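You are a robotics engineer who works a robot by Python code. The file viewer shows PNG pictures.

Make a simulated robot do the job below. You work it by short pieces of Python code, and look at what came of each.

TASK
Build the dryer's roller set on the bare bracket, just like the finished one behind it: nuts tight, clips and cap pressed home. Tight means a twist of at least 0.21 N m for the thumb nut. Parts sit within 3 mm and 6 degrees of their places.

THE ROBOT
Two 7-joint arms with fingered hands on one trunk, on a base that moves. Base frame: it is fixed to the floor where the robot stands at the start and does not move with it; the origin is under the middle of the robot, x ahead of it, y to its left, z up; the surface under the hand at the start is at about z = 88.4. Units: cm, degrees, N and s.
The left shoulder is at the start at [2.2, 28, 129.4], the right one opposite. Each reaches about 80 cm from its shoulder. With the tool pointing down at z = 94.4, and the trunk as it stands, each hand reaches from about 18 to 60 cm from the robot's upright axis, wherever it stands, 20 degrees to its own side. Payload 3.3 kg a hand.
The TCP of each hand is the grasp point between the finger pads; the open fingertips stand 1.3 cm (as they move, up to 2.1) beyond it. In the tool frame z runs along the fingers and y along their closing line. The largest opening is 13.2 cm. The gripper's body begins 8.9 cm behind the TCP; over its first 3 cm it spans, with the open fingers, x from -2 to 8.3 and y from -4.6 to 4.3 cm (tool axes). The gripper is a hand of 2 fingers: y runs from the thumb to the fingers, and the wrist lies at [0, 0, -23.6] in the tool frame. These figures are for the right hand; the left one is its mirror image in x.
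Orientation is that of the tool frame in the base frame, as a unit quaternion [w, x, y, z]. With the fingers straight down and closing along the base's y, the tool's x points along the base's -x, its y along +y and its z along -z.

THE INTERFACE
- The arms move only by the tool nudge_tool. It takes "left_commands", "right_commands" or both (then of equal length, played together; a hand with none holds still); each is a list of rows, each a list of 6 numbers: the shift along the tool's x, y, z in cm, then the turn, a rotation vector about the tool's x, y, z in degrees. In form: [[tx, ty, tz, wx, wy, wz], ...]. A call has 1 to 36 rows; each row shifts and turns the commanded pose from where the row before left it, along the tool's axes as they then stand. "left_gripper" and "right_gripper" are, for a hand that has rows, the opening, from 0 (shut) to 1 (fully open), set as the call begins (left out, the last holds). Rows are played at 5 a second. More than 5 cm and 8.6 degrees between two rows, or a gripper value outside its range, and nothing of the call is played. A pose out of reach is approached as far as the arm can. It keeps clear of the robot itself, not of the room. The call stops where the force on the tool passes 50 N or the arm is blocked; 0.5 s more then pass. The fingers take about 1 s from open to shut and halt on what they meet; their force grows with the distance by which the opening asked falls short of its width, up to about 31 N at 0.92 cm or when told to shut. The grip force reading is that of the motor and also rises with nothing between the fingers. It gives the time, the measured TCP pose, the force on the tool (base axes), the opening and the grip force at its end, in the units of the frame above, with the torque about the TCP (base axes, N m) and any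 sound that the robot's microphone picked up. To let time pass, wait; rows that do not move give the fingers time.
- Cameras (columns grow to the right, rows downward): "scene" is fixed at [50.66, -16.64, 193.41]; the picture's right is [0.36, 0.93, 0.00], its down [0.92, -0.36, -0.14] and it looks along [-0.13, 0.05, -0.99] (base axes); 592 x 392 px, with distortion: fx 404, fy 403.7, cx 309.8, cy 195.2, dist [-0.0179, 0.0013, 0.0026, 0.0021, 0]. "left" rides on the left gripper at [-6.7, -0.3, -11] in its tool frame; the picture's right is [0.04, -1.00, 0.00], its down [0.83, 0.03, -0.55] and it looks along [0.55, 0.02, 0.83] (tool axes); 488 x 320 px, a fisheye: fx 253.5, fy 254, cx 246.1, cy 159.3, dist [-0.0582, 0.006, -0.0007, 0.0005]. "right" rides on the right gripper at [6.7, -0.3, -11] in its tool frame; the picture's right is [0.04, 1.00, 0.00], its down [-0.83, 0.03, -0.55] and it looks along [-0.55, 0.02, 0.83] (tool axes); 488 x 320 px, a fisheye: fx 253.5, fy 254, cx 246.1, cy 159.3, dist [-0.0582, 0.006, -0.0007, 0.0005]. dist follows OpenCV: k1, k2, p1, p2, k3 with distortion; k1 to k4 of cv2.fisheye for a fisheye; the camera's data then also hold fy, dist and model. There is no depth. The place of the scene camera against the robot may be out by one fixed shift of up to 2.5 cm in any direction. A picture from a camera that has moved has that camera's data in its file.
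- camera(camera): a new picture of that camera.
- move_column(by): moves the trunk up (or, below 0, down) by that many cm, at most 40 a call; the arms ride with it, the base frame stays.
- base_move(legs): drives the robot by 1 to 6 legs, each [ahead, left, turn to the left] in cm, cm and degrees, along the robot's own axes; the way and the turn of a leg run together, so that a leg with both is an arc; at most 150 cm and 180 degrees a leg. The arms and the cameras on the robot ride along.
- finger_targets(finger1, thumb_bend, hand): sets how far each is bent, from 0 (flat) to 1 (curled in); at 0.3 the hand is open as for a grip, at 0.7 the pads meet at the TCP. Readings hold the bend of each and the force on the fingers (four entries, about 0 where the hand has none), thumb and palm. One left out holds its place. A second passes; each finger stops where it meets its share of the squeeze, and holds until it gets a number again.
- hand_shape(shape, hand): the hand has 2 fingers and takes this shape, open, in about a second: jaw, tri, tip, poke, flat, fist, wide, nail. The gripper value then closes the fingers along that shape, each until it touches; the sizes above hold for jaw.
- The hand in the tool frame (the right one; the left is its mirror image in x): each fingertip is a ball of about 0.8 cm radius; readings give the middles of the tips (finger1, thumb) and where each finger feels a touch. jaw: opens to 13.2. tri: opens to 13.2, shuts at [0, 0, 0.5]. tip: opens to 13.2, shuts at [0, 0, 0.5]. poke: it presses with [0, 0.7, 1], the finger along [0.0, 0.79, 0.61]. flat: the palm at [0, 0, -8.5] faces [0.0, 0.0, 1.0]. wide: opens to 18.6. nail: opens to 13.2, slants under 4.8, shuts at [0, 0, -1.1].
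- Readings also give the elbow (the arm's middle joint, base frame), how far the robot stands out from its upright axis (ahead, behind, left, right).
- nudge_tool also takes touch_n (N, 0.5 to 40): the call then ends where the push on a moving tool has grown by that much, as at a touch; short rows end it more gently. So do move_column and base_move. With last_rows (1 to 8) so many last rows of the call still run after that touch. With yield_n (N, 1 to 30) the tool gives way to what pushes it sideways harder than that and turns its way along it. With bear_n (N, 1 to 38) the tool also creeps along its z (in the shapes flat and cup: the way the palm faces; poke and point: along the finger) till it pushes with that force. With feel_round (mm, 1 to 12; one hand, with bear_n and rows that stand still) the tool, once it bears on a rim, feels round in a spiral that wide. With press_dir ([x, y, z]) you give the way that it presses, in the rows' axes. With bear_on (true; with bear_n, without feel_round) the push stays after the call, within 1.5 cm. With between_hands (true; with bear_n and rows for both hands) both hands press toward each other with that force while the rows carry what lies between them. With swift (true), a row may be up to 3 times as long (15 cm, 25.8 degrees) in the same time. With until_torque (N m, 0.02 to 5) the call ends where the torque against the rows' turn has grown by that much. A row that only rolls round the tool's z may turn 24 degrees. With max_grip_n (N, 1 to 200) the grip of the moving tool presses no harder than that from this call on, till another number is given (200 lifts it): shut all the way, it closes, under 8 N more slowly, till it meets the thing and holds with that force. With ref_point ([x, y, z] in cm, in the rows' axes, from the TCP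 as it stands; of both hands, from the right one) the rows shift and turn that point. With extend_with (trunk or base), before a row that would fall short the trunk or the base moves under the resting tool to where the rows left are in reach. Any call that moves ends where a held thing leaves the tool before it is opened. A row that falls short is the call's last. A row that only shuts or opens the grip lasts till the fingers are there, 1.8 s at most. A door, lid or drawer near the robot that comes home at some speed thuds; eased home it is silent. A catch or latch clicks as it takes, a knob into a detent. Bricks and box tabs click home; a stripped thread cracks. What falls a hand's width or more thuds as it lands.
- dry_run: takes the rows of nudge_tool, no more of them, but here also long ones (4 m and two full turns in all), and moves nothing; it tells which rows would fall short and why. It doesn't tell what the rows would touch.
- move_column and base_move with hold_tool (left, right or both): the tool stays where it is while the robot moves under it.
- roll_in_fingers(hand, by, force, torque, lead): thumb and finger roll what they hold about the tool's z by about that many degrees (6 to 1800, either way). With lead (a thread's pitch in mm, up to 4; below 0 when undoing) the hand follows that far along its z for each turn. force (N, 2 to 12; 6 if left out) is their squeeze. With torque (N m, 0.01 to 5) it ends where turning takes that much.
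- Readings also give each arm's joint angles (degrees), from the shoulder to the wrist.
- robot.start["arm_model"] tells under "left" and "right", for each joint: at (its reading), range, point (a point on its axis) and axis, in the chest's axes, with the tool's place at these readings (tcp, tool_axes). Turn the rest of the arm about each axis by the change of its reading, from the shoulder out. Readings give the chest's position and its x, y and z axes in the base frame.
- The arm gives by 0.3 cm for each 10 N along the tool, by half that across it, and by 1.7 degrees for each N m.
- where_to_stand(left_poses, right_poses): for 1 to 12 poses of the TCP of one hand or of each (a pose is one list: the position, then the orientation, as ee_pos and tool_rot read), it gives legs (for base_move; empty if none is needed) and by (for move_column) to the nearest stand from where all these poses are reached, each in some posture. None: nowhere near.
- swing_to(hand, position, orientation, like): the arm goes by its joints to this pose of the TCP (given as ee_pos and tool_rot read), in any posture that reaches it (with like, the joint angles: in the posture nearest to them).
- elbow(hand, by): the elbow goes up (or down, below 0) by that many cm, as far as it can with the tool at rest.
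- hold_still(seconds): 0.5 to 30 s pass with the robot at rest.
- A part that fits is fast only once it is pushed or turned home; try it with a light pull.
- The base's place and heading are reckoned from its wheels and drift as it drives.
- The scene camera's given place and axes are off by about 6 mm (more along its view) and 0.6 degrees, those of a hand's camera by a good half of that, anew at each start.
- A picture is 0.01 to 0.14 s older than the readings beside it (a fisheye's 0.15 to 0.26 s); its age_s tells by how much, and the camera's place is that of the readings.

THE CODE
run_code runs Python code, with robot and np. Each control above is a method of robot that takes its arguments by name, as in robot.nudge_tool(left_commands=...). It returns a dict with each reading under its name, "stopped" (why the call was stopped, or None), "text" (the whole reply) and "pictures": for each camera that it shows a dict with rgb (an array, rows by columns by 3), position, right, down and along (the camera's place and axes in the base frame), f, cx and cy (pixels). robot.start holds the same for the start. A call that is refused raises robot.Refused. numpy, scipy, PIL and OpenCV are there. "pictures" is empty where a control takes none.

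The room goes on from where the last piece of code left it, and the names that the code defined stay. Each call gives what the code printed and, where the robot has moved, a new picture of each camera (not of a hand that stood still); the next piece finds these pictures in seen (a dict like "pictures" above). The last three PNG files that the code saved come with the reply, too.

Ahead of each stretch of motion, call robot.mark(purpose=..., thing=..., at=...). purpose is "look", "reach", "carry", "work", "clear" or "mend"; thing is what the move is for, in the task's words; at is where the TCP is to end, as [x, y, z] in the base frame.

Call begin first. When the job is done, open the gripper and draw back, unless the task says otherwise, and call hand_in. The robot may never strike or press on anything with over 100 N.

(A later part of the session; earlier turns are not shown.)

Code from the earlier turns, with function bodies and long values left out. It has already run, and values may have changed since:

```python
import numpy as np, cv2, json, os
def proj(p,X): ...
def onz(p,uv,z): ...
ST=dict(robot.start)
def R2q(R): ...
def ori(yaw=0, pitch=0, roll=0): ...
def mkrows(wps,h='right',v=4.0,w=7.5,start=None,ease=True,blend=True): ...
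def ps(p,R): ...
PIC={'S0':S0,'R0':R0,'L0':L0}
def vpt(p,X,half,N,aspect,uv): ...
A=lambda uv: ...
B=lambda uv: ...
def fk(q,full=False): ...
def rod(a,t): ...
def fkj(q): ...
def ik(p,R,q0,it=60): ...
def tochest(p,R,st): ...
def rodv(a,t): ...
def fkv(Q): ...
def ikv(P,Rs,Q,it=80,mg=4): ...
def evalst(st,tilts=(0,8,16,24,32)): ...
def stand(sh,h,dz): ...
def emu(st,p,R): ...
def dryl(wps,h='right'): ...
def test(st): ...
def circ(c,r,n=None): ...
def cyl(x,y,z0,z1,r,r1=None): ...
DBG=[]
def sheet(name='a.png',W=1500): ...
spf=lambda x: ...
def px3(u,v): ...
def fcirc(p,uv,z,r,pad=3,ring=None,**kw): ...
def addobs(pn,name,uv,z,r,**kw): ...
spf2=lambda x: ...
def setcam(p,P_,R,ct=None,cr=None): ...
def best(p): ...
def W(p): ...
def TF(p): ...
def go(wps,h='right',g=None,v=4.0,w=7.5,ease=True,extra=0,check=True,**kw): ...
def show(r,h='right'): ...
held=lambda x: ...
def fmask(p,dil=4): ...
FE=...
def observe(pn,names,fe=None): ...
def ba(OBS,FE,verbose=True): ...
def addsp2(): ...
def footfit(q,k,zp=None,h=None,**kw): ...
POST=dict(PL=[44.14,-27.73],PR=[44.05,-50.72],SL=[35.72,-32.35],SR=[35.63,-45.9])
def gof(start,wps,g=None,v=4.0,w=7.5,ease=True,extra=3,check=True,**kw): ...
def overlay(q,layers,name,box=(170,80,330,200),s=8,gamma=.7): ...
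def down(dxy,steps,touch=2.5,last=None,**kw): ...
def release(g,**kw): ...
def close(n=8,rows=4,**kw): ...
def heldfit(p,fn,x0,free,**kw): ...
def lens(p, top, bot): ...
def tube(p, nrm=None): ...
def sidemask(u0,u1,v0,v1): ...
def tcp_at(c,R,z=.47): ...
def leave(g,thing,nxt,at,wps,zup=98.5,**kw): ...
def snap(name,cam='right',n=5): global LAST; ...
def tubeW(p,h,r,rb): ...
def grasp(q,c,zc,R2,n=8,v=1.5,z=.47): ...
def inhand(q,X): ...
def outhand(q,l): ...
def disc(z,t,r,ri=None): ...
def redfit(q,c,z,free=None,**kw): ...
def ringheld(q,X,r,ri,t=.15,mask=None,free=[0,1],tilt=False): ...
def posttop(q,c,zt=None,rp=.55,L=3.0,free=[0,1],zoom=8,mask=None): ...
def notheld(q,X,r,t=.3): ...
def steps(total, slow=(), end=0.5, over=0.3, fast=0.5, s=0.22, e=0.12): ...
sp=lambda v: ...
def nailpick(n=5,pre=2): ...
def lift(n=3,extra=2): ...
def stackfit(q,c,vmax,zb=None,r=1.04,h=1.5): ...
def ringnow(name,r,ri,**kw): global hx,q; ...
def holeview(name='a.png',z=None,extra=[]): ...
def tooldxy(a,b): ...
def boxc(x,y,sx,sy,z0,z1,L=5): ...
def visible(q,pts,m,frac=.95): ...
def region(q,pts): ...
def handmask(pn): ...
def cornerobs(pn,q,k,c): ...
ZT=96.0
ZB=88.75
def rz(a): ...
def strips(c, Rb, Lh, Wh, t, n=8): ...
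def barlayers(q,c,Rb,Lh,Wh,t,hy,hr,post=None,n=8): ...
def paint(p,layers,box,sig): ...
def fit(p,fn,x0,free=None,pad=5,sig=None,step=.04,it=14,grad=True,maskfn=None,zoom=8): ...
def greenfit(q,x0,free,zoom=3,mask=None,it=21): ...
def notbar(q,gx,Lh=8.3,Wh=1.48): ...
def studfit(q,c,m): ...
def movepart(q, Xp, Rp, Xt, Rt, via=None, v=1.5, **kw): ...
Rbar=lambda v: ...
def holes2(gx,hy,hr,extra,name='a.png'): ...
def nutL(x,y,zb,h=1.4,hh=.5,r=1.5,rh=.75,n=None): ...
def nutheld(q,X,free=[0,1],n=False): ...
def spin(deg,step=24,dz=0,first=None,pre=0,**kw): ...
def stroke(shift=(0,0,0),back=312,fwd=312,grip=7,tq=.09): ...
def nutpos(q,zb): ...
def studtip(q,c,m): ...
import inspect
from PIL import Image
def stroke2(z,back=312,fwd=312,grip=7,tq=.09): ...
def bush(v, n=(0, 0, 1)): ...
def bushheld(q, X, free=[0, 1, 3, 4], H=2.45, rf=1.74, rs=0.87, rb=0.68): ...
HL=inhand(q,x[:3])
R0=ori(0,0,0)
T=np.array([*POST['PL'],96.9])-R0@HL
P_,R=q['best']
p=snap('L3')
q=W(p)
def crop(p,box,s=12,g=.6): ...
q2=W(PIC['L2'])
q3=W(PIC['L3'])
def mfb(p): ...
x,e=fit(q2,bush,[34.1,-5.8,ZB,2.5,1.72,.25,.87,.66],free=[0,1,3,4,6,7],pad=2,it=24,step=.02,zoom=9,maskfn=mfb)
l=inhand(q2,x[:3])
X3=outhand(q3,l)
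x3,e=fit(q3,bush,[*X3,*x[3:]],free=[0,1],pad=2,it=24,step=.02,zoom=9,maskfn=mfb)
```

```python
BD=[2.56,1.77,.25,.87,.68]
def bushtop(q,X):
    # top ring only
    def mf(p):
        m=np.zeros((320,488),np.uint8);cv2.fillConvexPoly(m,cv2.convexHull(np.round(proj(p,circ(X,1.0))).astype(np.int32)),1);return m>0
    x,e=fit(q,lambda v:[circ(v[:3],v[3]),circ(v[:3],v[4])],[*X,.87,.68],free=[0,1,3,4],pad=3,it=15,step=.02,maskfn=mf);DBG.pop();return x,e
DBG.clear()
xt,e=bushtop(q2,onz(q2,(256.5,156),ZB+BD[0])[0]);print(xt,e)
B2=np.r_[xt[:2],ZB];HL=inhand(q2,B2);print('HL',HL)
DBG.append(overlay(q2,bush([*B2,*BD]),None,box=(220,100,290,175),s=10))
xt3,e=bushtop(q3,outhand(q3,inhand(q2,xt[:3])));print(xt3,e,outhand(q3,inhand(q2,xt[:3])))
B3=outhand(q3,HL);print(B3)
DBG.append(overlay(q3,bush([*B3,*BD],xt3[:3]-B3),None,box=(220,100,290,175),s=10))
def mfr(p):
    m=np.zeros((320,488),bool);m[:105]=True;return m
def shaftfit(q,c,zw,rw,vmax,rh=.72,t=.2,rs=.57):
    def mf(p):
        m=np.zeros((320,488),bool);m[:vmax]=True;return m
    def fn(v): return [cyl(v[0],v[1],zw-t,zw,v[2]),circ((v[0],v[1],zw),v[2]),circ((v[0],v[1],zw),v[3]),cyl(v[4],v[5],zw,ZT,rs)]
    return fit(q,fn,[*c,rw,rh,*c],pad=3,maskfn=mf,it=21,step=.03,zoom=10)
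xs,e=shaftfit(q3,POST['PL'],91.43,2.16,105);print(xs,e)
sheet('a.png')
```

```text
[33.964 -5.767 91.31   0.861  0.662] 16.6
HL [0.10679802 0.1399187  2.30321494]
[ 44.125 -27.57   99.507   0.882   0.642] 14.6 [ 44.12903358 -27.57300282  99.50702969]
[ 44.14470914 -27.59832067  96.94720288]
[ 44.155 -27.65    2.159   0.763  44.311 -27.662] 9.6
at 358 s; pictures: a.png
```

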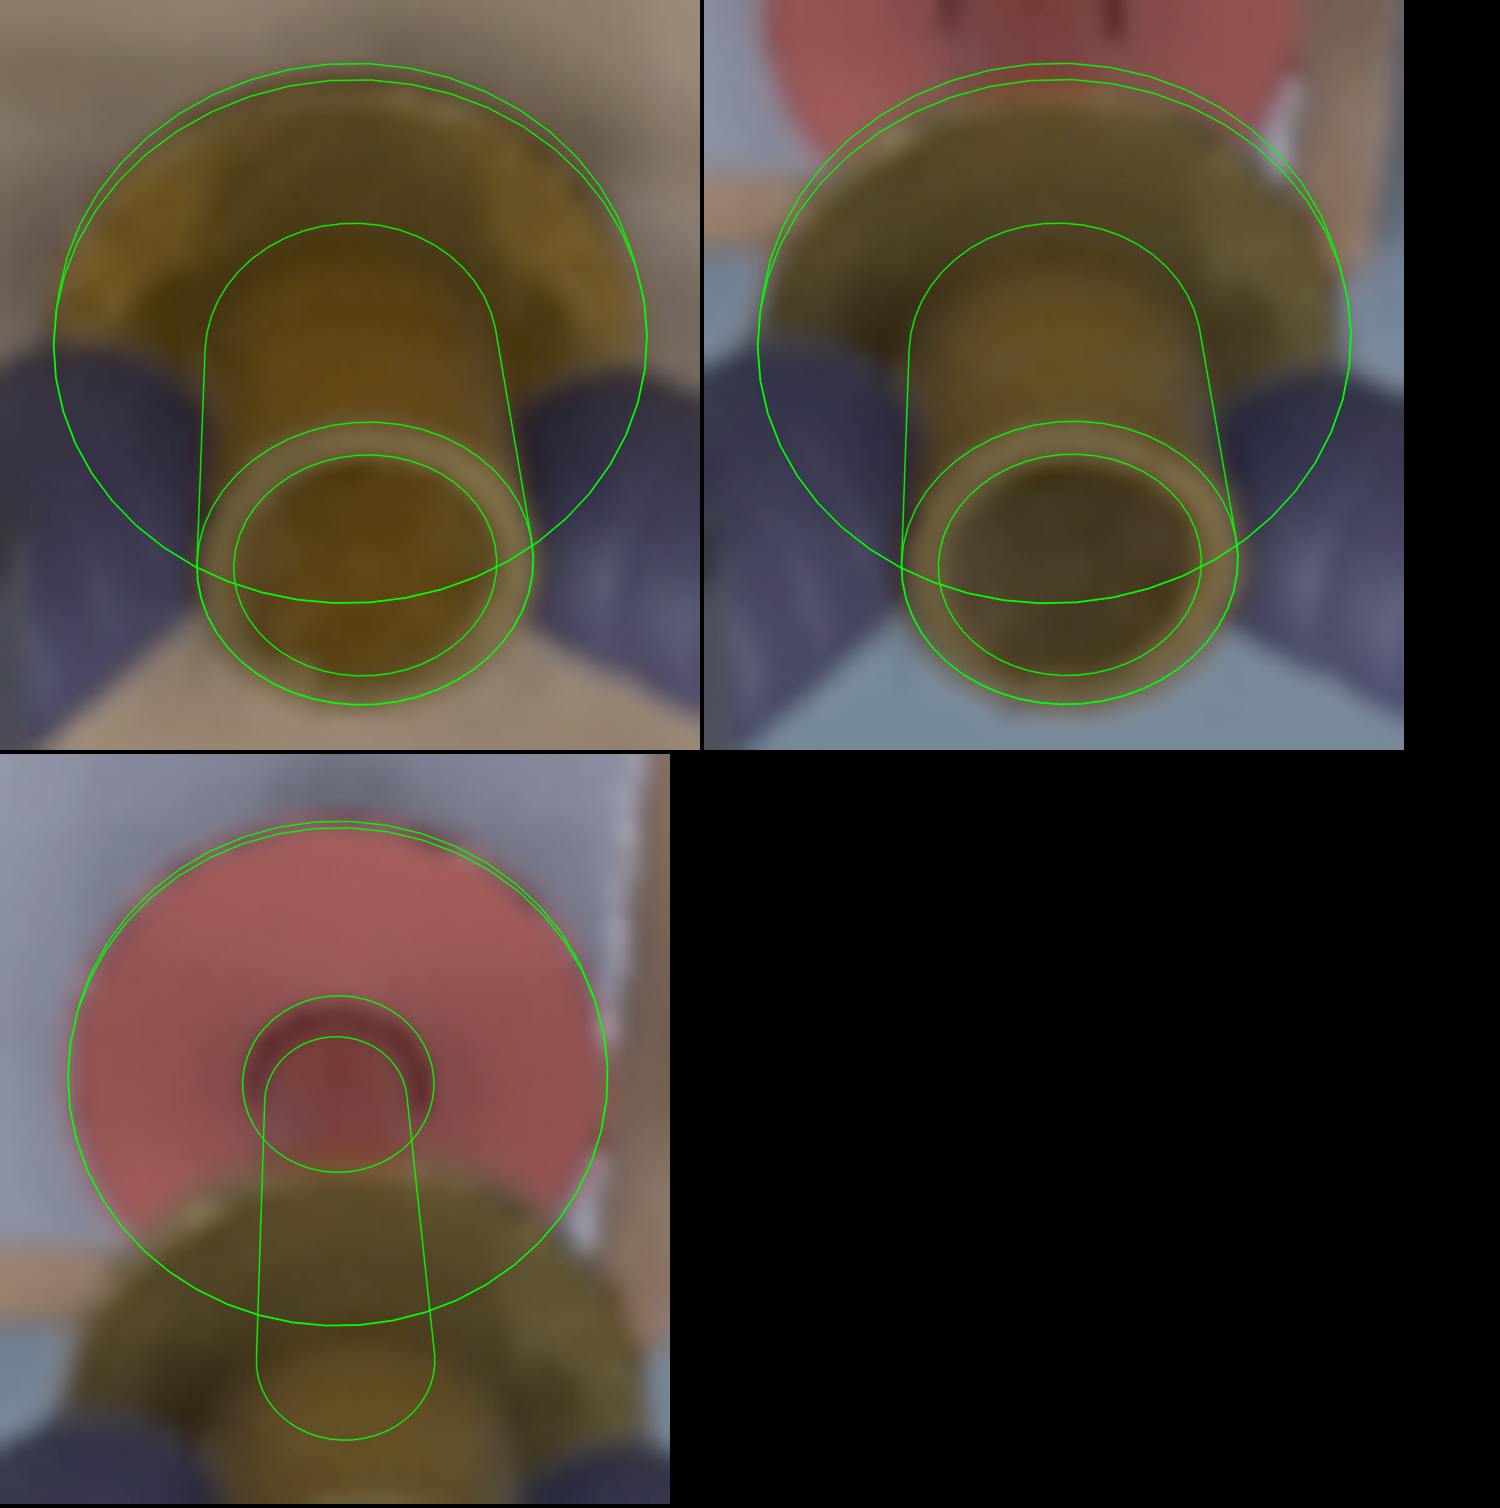

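```python
q=q3
r=down((0.0,-.04),steps(5.52,slow=[(.6,1.6)]),touch=3.0)
p=snap('L4');q=W(p);print(q['best'][0],outhand(q,HL))
Image.fromarray(p['rgb']).crop((154,60,354,220)).resize((1000,800),Image.BICUBIC).save('b.png')
```

```text
t 363.1 stop: stopped in row 21 (right hand): the force on the tool changed by as much as was asked; the commanded pose now lies on the row's line, as far along as the tool got | pos [ 44.39 -27.9   93.75] z [ 0.006 -0.002 -1.   ] yaw -0.3 F [-0.2, 0.8, -0.4] w 1.42 gf 8.0 tips [[0.01, 1.54, 0.51], [0.0, -1.38, 0.43]] touch [[-0.05, 0.97, 0.5], [0.05, -0.71, 0.42]] q [82.2, 82.8, -118.1, 106.3, -55.1, -11.0, 40.5]
   > stopped in row 21 (right hand): the force on the tool changed by as much as was asked; the commanded pose now lies on the row's line, as far along as the tool got
[ 44.34470642 -27.88183457  93.64545818] [ 44.25361946 -27.74877295  91.34116222]
at 363 s; pictures: scene, right, b.png
```

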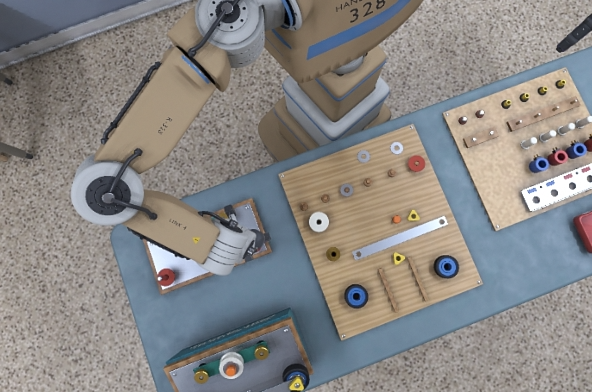

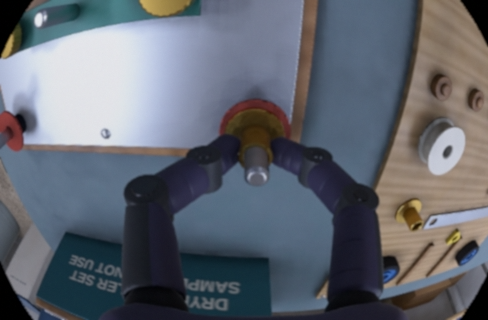

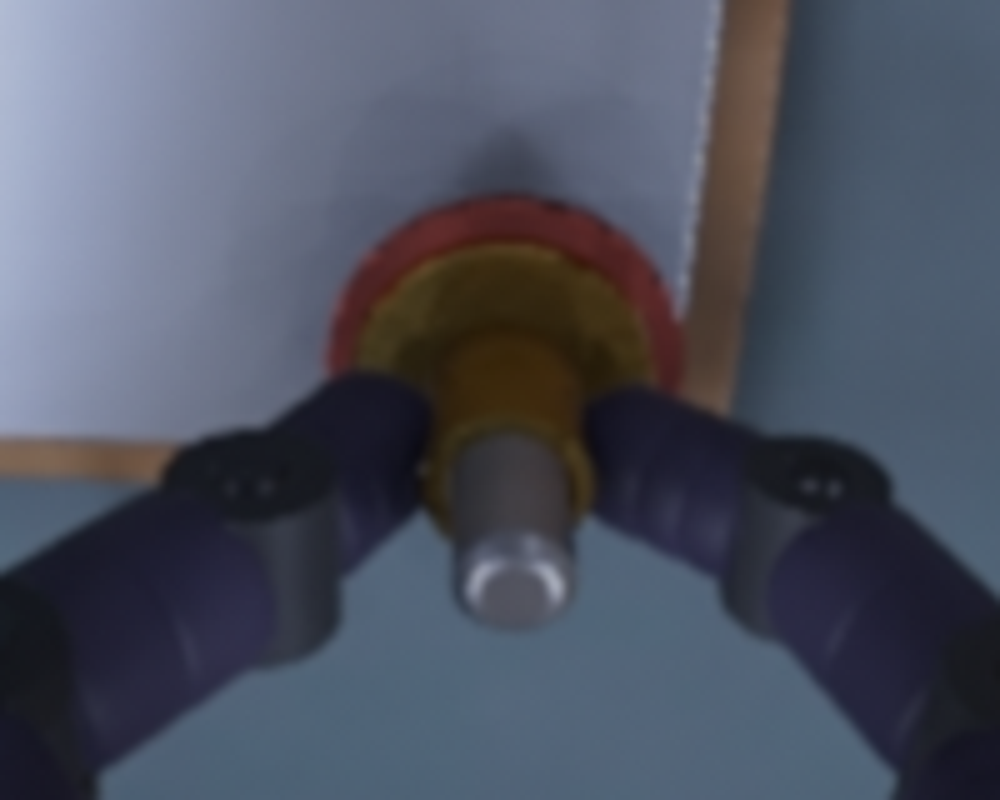

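```python
r=leave(3.6/13.2,'brass bushing','second brass bushing',[53.85,-9.86,91.05],[([50,-17,98],R0),([53.85,-9.86,94.0],R0)])
p=snap('M1');q=W(p);print(q['best'][0])
DBG.clear();BD=[2.56,1.73,.25,.87,.67]
X=np.array([53.85,-9.86,ZB]);x,e=fit(q,bush,[*X,*BD],free=[0,1],pad=3,it=21,step=.03,zoom=12);print(x,e)
xt,e=bushtop(q,np.r_[x[:2],ZB+BD[0]]);print(xt,e)
sheet('a.png')
```

```text
t 364.4 stop: None | pos [ 44.15 -27.92  93.5 ] z [ 0.006 -0.002 -1.   ] yaw -0.3 F [-0.27, 0.08, 0.48] w 3.48 gf 0.2 tips [[-0.01, 2.48, 0.59], [0.01, -2.58, 0.46]] touch None q [82.0, 82.8, -118.2, 106.4, -54.9, -11.1, 40.6]
t 366.7 stop: None | pos [53.69 -9.83 93.97] z [-0.002  0.002 -1.   ] yaw 0.2 F [-0.1, 0.51, -0.09] w 3.47 gf 0.1 tips [[-0.01, 2.48, 0.59], [0.01, -2.58, 0.46]] touch None q [82.0, 46.5, -110.8, 87.7, -63.0, -4.6, 60.8]
[53.67092892 -9.80810148 93.96192953]
[53.89  -9.914 88.75   2.56   1.73   0.25   0.87   0.67 ] 9.1
[53.859 -9.919 91.31   0.884  0.635] 9.7
at 367 s; pictures: scene, right, a.png
```

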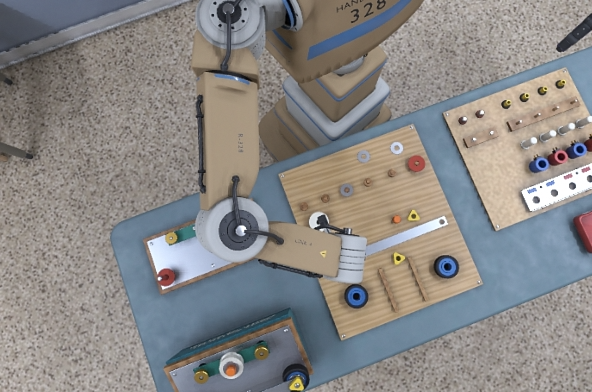

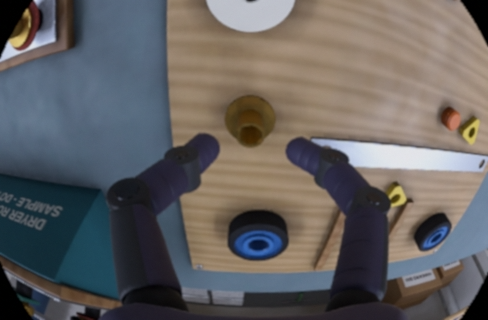

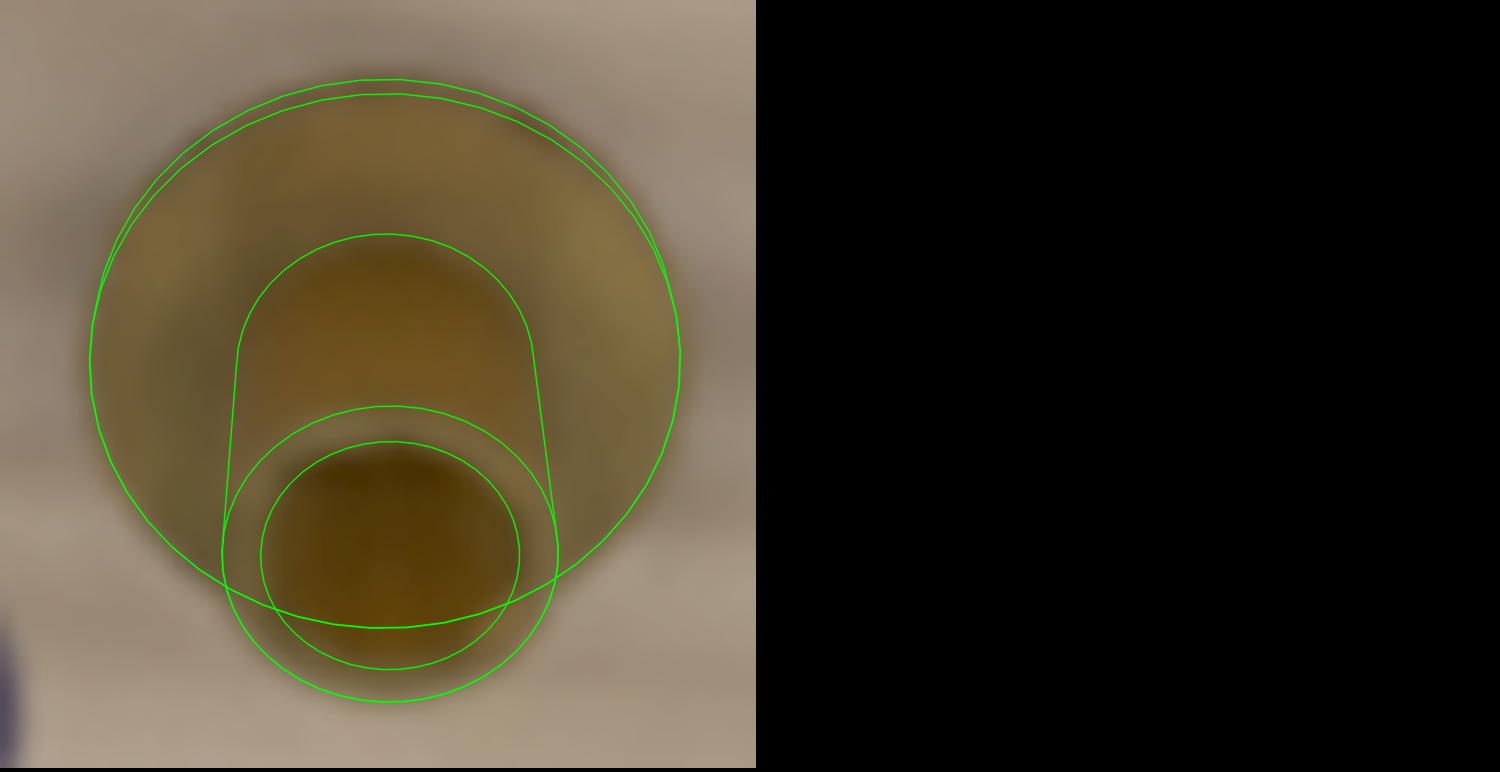

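```python
r=grasp(q,(53.88,-9.92),90.55,R0,n=8)
p=snap('M2');q2=q=W(p);print(q['best'][0])
xt,e=bushtop(q2,onz(q2,(254,156),ZB+BD[0])[0]);print(xt,e)
HL=inhand(q2,np.r_[xt[:2],ZB]);HT=inhand(q2,xt[:3]);print('HL',HL)
DBG.clear();DBG.append(overlay(q2,bush([*xt[:2],ZB,*BD]),None,box=(220,100,290,175),s=10))
assert 1.1<ST['right_width']<1.8 and abs(HL[0])<.35
T=np.array([*POST['PR'],96.9])-R0@HL
robot.mark(purpose='carry',thing='second brass bushing',at=[float(T[0]),float(T[1]),93.75])
P_,R=q['best']
r=gof((P_,R),[(P_+[0,0,2.0],R),([51.5,-19,99.0],R0),([T[0]+.8,T[1]+4,T[2]+.2],R0),(T,R0)])
p=snap('M3');q3=q=W(p);print(q['best'][0],T)
xt3,e=bushtop(q3,outhand(q3,HT));print(xt3,e,outhand(q3,HT))
B3=outhand(q3,HL);print('bottom',B3)
DBG.append(overlay(q3,bush([*B3,*BD],xt3[:3]-B3),None,box=(220,100,290,175),s=10))
xs,e=shaftfit(q3,POST['PR'],91.43,2.16,105);print(xs,e)
sheet('a.png')
```

```text
t 367.7 stop: None | pos [53.97 -9.76 91.1 ] z [-0.004  0.002 -1.   ] yaw -0.3 F [0.6, 0.5, -0.1] w 3.47 gf 0.1 tips [[-0.01, 2.48, 0.59], [0.01, -2.58, 0.46]] touch None q [77.8, 44.2, -111.4, 81.9, -59.1, -4.5, 58.2]
t 369.2 stop: None | pos [53.85 -9.97 91.02] z [-0.004  0.002 -1.   ] yaw -0.3 F [-0.04, 0.28, 0.04] w 1.27 gf 7.6 tips [[-0.01, 1.41, 0.49], [-0.06, -1.41, 0.37]] touch [[0.05, 0.8, 0.46], [-0.04, -0.9, 0.41]] q [77.7, 44.2, -111.4, 82.0, -59.0, -4.7, 58.2]
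[53.87762522 -9.93182908 91.00399962]
[53.789 -9.988 91.31   0.877  0.654] 17.6
HL [ 0.08158771 -0.06167747  2.25412139]
t 372.5 stop: None | pos [ 44.04 -50.57  99.3 ] z [ 0.002 -0.006 -1.   ] yaw 0.2 F [-0.14, -0.54, -0.39] w 1.27 gf 7.9 tips [[-0.01, 1.41, 0.49], [-0.06, -1.41, 0.37]] touch [[0.01, 0.65, 0.42], [-0.01, -0.97, 0.51]] q [83.2, 94.4, -109.5, 62.0, -66.2, 12.1, -10.2]
[ 44.06623899 -50.59536528  99.33922803] [ 43.96158771 -50.61832253  99.15412139]
[ 43.987 -50.623  99.645   0.867   0.645] 15.2 [ 43.97619355 -50.64952398  99.64517653]
bottom [ 43.99272408 -50.67361411  97.08534325]
[ 43.883 -50.764   2.139   0.733  44.109 -50.762] 9.1
at 373 s; pictures: scene, right, a.png
```

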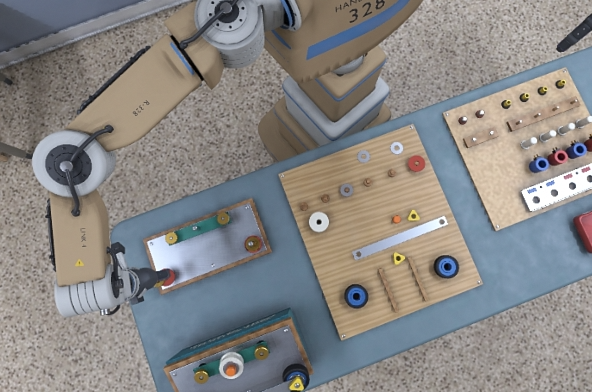

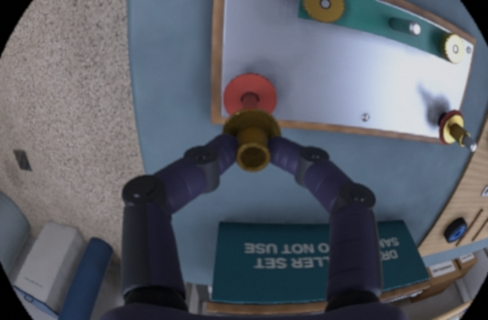

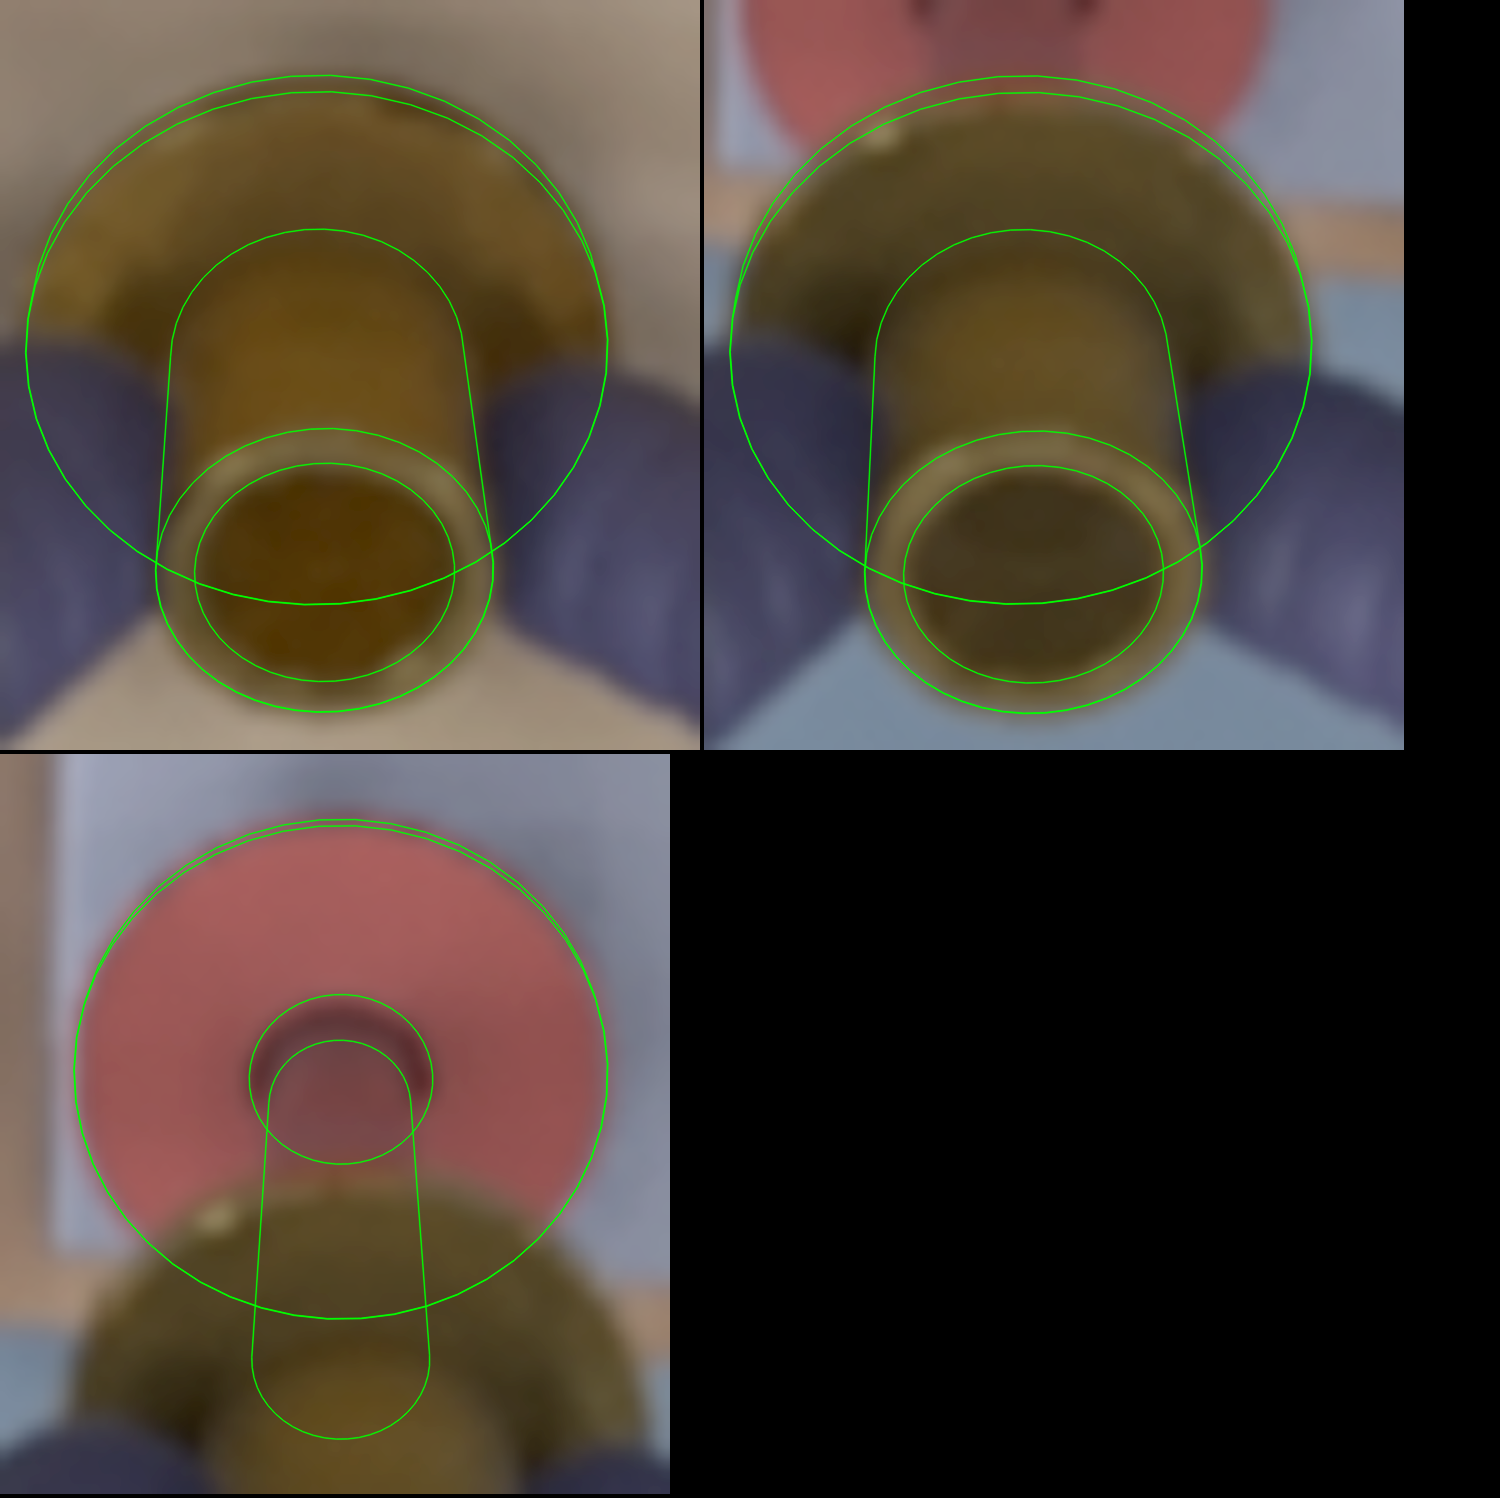

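```python
r=down((-.10,-.10),steps(5.66,slow=[(.8,1.7)]),touch=3.0)
p=snap('M4');q=W(p);print(q['best'][0],outhand(q,HL))
Image.fromarray(p['rgb']).crop((154,60,354,220)).resize((1000,800),Image.BICUBIC).save('b.png')
```

```text
t 377.2 stop: stopped in row 21 (right hand): the force on the tool changed by as much as was asked; the commanded pose now lies on the row's line, as far along as the tool got | pos [ 43.95 -50.7   93.71] z [ 0.002 -0.006 -1.   ] yaw 0.1 F [0.1, -0.3, 2.1] w 1.28 gf 7.8 tips [[-0.01, 1.41, 0.49], [-0.06, -1.41, 0.37]] touch [[-0.03, 0.75, 0.43], [-0.05, -0.87, 0.36]] q [71.6, 87.5, -119.7, 58.5, -45.7, 21.7, -0.1]
   > stopped in row 21 (right hand): the force on the tool changed by as much as was asked; the commanded pose now lies on the row's line, as far along as the tool got
[ 44.01456989 -50.75473731  93.68820793] [ 43.94016681 -50.8305484   91.43426899]
at 377 s; pictures: scene, right, b.png
```

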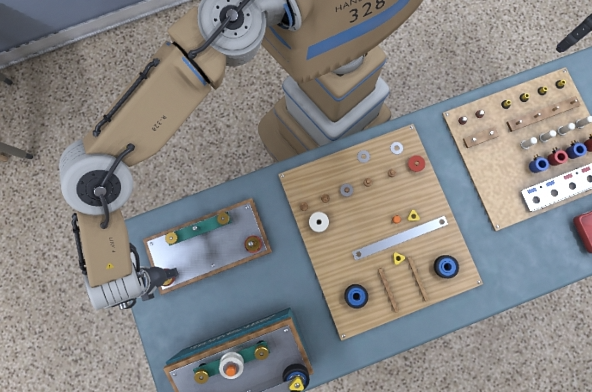

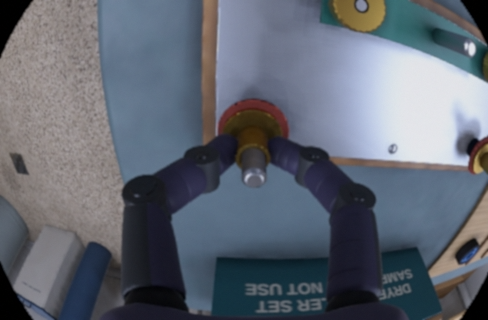

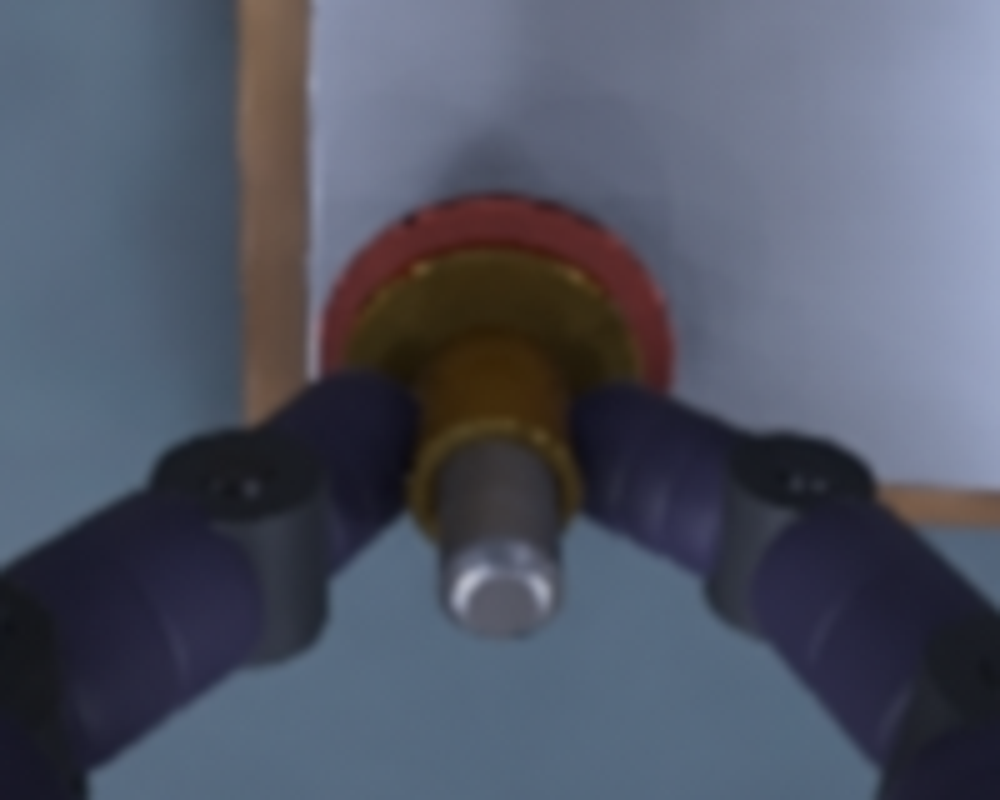

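```python
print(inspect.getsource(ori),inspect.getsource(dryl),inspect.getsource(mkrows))
def ok(wps):
    t=dryl(wps);t=t if isinstance(t,str) else str(t);return t[:230]
P_,R=q['best']
for yaw,pit in((0,0),(0,5),(0,8),(10,8),(0,12)):
    Rr=ori(yaw,pit,0)
    print(yaw,pit,ok([(np.r_[P_[:2],98.5],R),([56,-22,98.5],Rr),([65.42,-8.52,94],Rr),(tcp_at([65.42,-8.52,89.9],Rr),Rr)]))
print(FE['ro1'],FE['ro2'])
```

```text
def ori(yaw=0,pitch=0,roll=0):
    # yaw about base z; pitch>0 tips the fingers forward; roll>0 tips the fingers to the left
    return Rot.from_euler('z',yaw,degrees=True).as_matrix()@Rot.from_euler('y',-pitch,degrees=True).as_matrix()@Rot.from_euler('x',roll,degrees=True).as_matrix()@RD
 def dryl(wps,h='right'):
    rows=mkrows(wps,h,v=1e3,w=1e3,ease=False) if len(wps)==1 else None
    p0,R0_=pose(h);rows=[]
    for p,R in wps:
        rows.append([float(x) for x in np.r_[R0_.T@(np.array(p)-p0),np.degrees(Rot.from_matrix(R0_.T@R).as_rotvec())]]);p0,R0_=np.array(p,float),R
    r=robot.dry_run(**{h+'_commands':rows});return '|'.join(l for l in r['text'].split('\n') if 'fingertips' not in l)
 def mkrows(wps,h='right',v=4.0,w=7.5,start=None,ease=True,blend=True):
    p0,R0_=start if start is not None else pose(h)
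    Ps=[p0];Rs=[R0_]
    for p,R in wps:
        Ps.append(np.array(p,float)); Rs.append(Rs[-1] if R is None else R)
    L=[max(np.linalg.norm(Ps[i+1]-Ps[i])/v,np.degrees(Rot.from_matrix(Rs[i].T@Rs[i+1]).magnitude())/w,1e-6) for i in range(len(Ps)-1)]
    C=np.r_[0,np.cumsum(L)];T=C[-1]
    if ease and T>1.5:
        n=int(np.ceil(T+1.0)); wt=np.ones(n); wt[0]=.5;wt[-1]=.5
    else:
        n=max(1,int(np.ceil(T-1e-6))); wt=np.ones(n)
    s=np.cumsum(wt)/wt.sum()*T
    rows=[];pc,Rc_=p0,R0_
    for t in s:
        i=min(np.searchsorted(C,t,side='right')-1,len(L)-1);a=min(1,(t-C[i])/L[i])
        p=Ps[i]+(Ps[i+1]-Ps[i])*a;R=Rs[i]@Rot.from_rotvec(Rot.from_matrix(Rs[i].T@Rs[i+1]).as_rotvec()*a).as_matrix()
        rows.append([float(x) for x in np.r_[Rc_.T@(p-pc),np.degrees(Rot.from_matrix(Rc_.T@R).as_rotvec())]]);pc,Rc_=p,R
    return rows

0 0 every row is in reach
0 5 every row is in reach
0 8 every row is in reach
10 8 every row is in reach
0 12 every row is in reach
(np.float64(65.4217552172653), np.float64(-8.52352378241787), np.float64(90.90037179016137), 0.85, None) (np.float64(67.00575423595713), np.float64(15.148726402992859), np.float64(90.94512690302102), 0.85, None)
at 377 s; pictures: scene
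```

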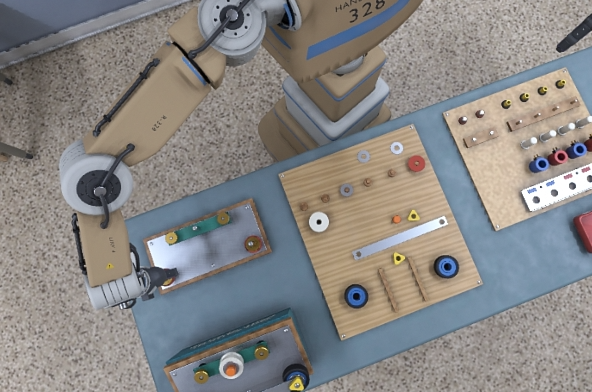

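```python
R6=ori(0,6,0)
r=leave(3.6/13.2,'second brass bushing','roller',[65.37,-8.52,90.37],[([54,-18,98.0],R6),([65.2,-8.52,94.0],R6)],g=7.6/13.2) if False else None
P_,R=q['best']
robot.mark(purpose='clear',thing='second brass bushing',at=[float(P_[0]),float(P_[1]),98.5]);release(7.6/13.2)
robot.mark(purpose='reach',thing='roller',at=[65.37,-8.52,90.37])
r=gof((P_,R),[(np.r_[P_[:2],98.5],R),([54,-19,98.0],R6),([65.2,-8.52,94.0],R6)])
p=snap('N1');q=W(p);print(q['best'][0])
Image.fromarray(p['rgb']).crop((154,40,354,200)).resize((1000,800),Image.BICUBIC).save('b.png')
```

```text
t 378.8 stop: None | pos [ 43.94 -50.72  93.66] z [ 0.002 -0.006 -1.   ] yaw 0.1 F [0.11, -0.1, 0.42] w 7.57 gf 0.0 tips [[0.01, 4.52, 0.5], [-0.01, -4.59, 0.5]] touch None q [71.6, 87.6, -119.7, 58.6, -45.6, 21.7, 0.0]
t 383.1 stop: None | pos [65.28 -8.49 93.89] z [ 0.106  0.002 -0.994] yaw -0.1 F [0.24, -0.39, -0.01] w 7.58 gf 0.1 tips [[0.01, 4.52, 0.5], [-0.01, -4.59, 0.5]] touch None q [79.5, 31.4, -107.9, 49.2, -61.3, 4.0, 41.4]
[65.28971812 -8.53117841 93.90385754]
at 383 s; pictures: scene, right, b.png
```

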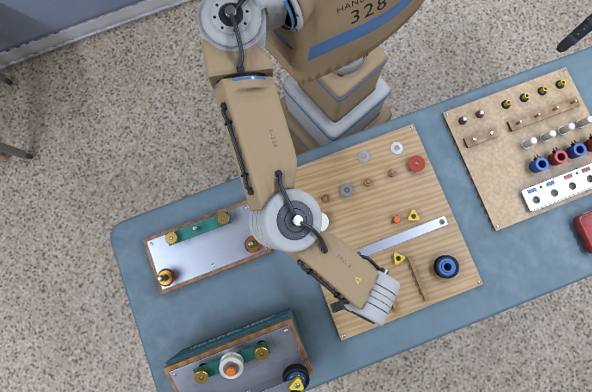

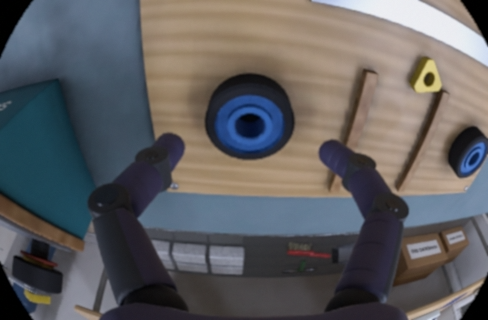

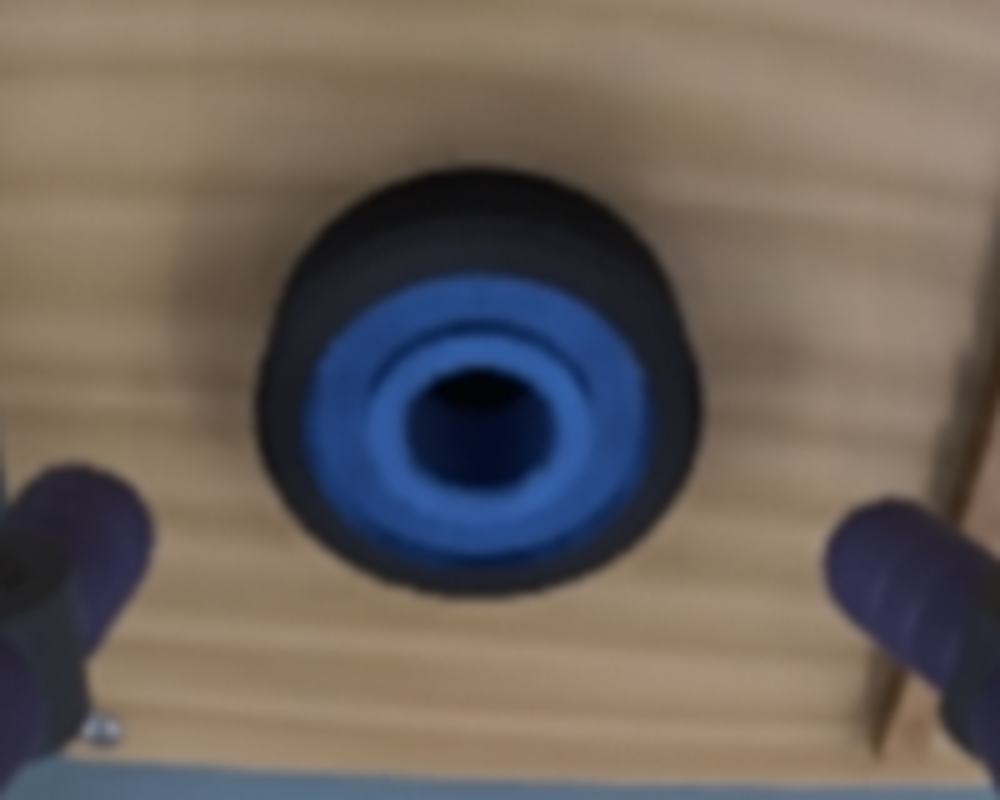

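```python
def roller(v,n=(0,0,1)):
    # x,y,zb,H,ro,rblue,rhub,rb
    n=np.array(n,float);n/=np.linalg.norm(n);c=np.array(v[:3],float);H,ro,rl,rh,rb=v[3:8]
    return [np.vstack([circ(c+n*.0,ro-.2,n),circ(c+n*.2,ro,n),circ(c+n*(H-.2),ro,n),circ(c+n*H,ro-.2,n)]),circ(c+n*H,rl,n),circ(c+n*H,rh,n),circ(c+n*H,rb,n)]
DBG.clear()
x,e=fit(q,roller,[65.42,-8.52,ZB,2.15,2.9,2.2,1.45,.95],free=[0,1,3,4,5,6,7],pad=4,it=24,step=.03,zoom=9);print(x,e)
sheet('a.png')
```

```text
[65.448 -8.697 88.75   2.037  2.894  2.197  1.472  0.947] 15.4
at 383 s; pictures: a.png
```

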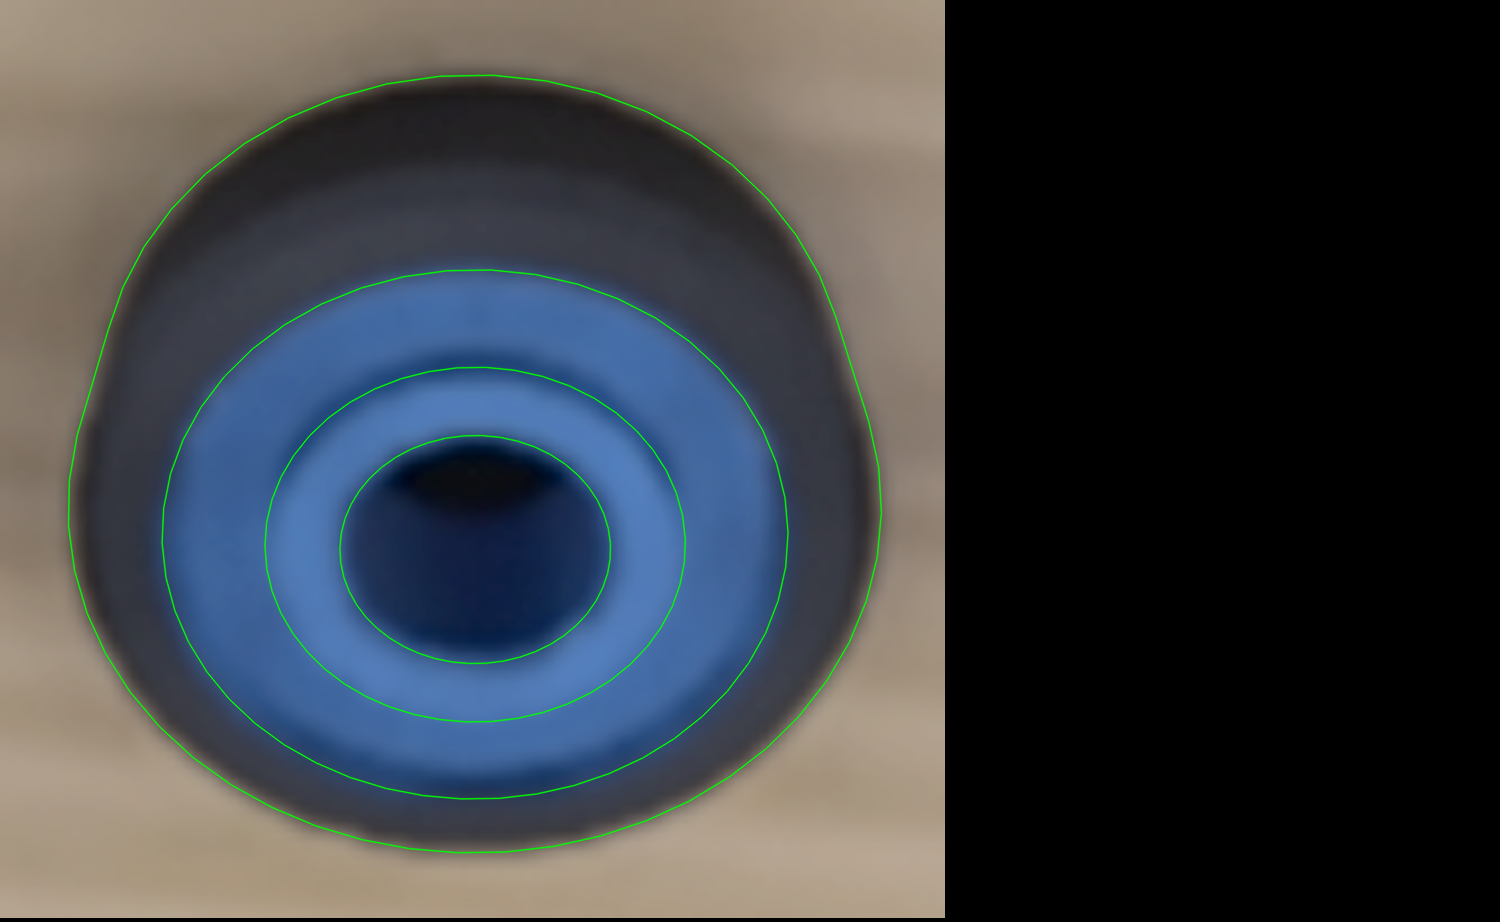

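```python
RO=[2.07,2.88,2.19,1.46,.945]
r=grasp(q,(65.43,-8.70),89.92,R6,n=10)
p=snap('N2');q2=q=W(p);print(q['best'][0])
def rollerheld(q,X,free=[0,1],n=(0,0),zoom=8,D=None):
    D=RO if D is None else D
    def fn(v): return roller([v[0],v[1],v[2],*D],(v[3],v[4],1))
    def mf(p):
        m=np.ones((320,488),bool);c=proj(p,np.array(X)+[0,0,D[0]])[0];u=int(round(c[0]));w=int(D[1]*253/np.linalg.norm(np.array(X)+[0,0,D[0]]-p['position']))-9
        m[126:215,:u-w]=False;m[128:215,u+w:]=False;return m
    return fit(q,fn,[*X,*n],free=free,pad=4,maskfn=mf,step=[.03,.03,.03,.015,.015],it=21,zoom=zoom)
DBG.clear();x,e=rollerheld(q,[65.43,-8.7,ZB]);print(x,e,inhand(q,x[:3]))
x_,e=rollerheld(q,x[:3],free=[0,1,2,3,4]);print(x_,e,inhand(q,x_[:3]))
sheet('a.png')
```

```text
t 384.3 stop: None | pos [65.33 -8.66 90.55] z [ 0.104  0.002 -0.995] yaw -0.1 F [0.5, 0.5, -0.5] w 7.58 gf 0.0 tips [[0.01, 4.52, 0.5], [-0.01, -4.59, 0.5]] touch None q [74.6, 27.2, -109.6, 39.7, -56.9, 7.1, 38.3]
t 386.2 stop: None | pos [65.31 -8.65 90.54] z [ 0.106  0.002 -0.994] yaw -0.1 F [-0.07, -0.22, -0.08] w 5.14 gf 9.6 tips [[-0.03, 3.37, 0.55], [0.03, -3.24, 0.36]] touch [[0.04, 2.92, 0.43], [0.04, -2.68, 0.36]] q [74.6, 27.3, -109.5, 40.0, -56.8, 6.9, 38.4]
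[65.35570943 -8.67666252 90.47977554]
[65.54  -8.605 88.75   0.     0.   ] 18.4 [-0.00108851  0.06733101  1.73973771]
[65.469 -8.611 88.849 -0.002  0.001] 18.1 [0.05908925 0.06156347 1.63379729]
at 386 s; pictures: scene, right, a.png
```

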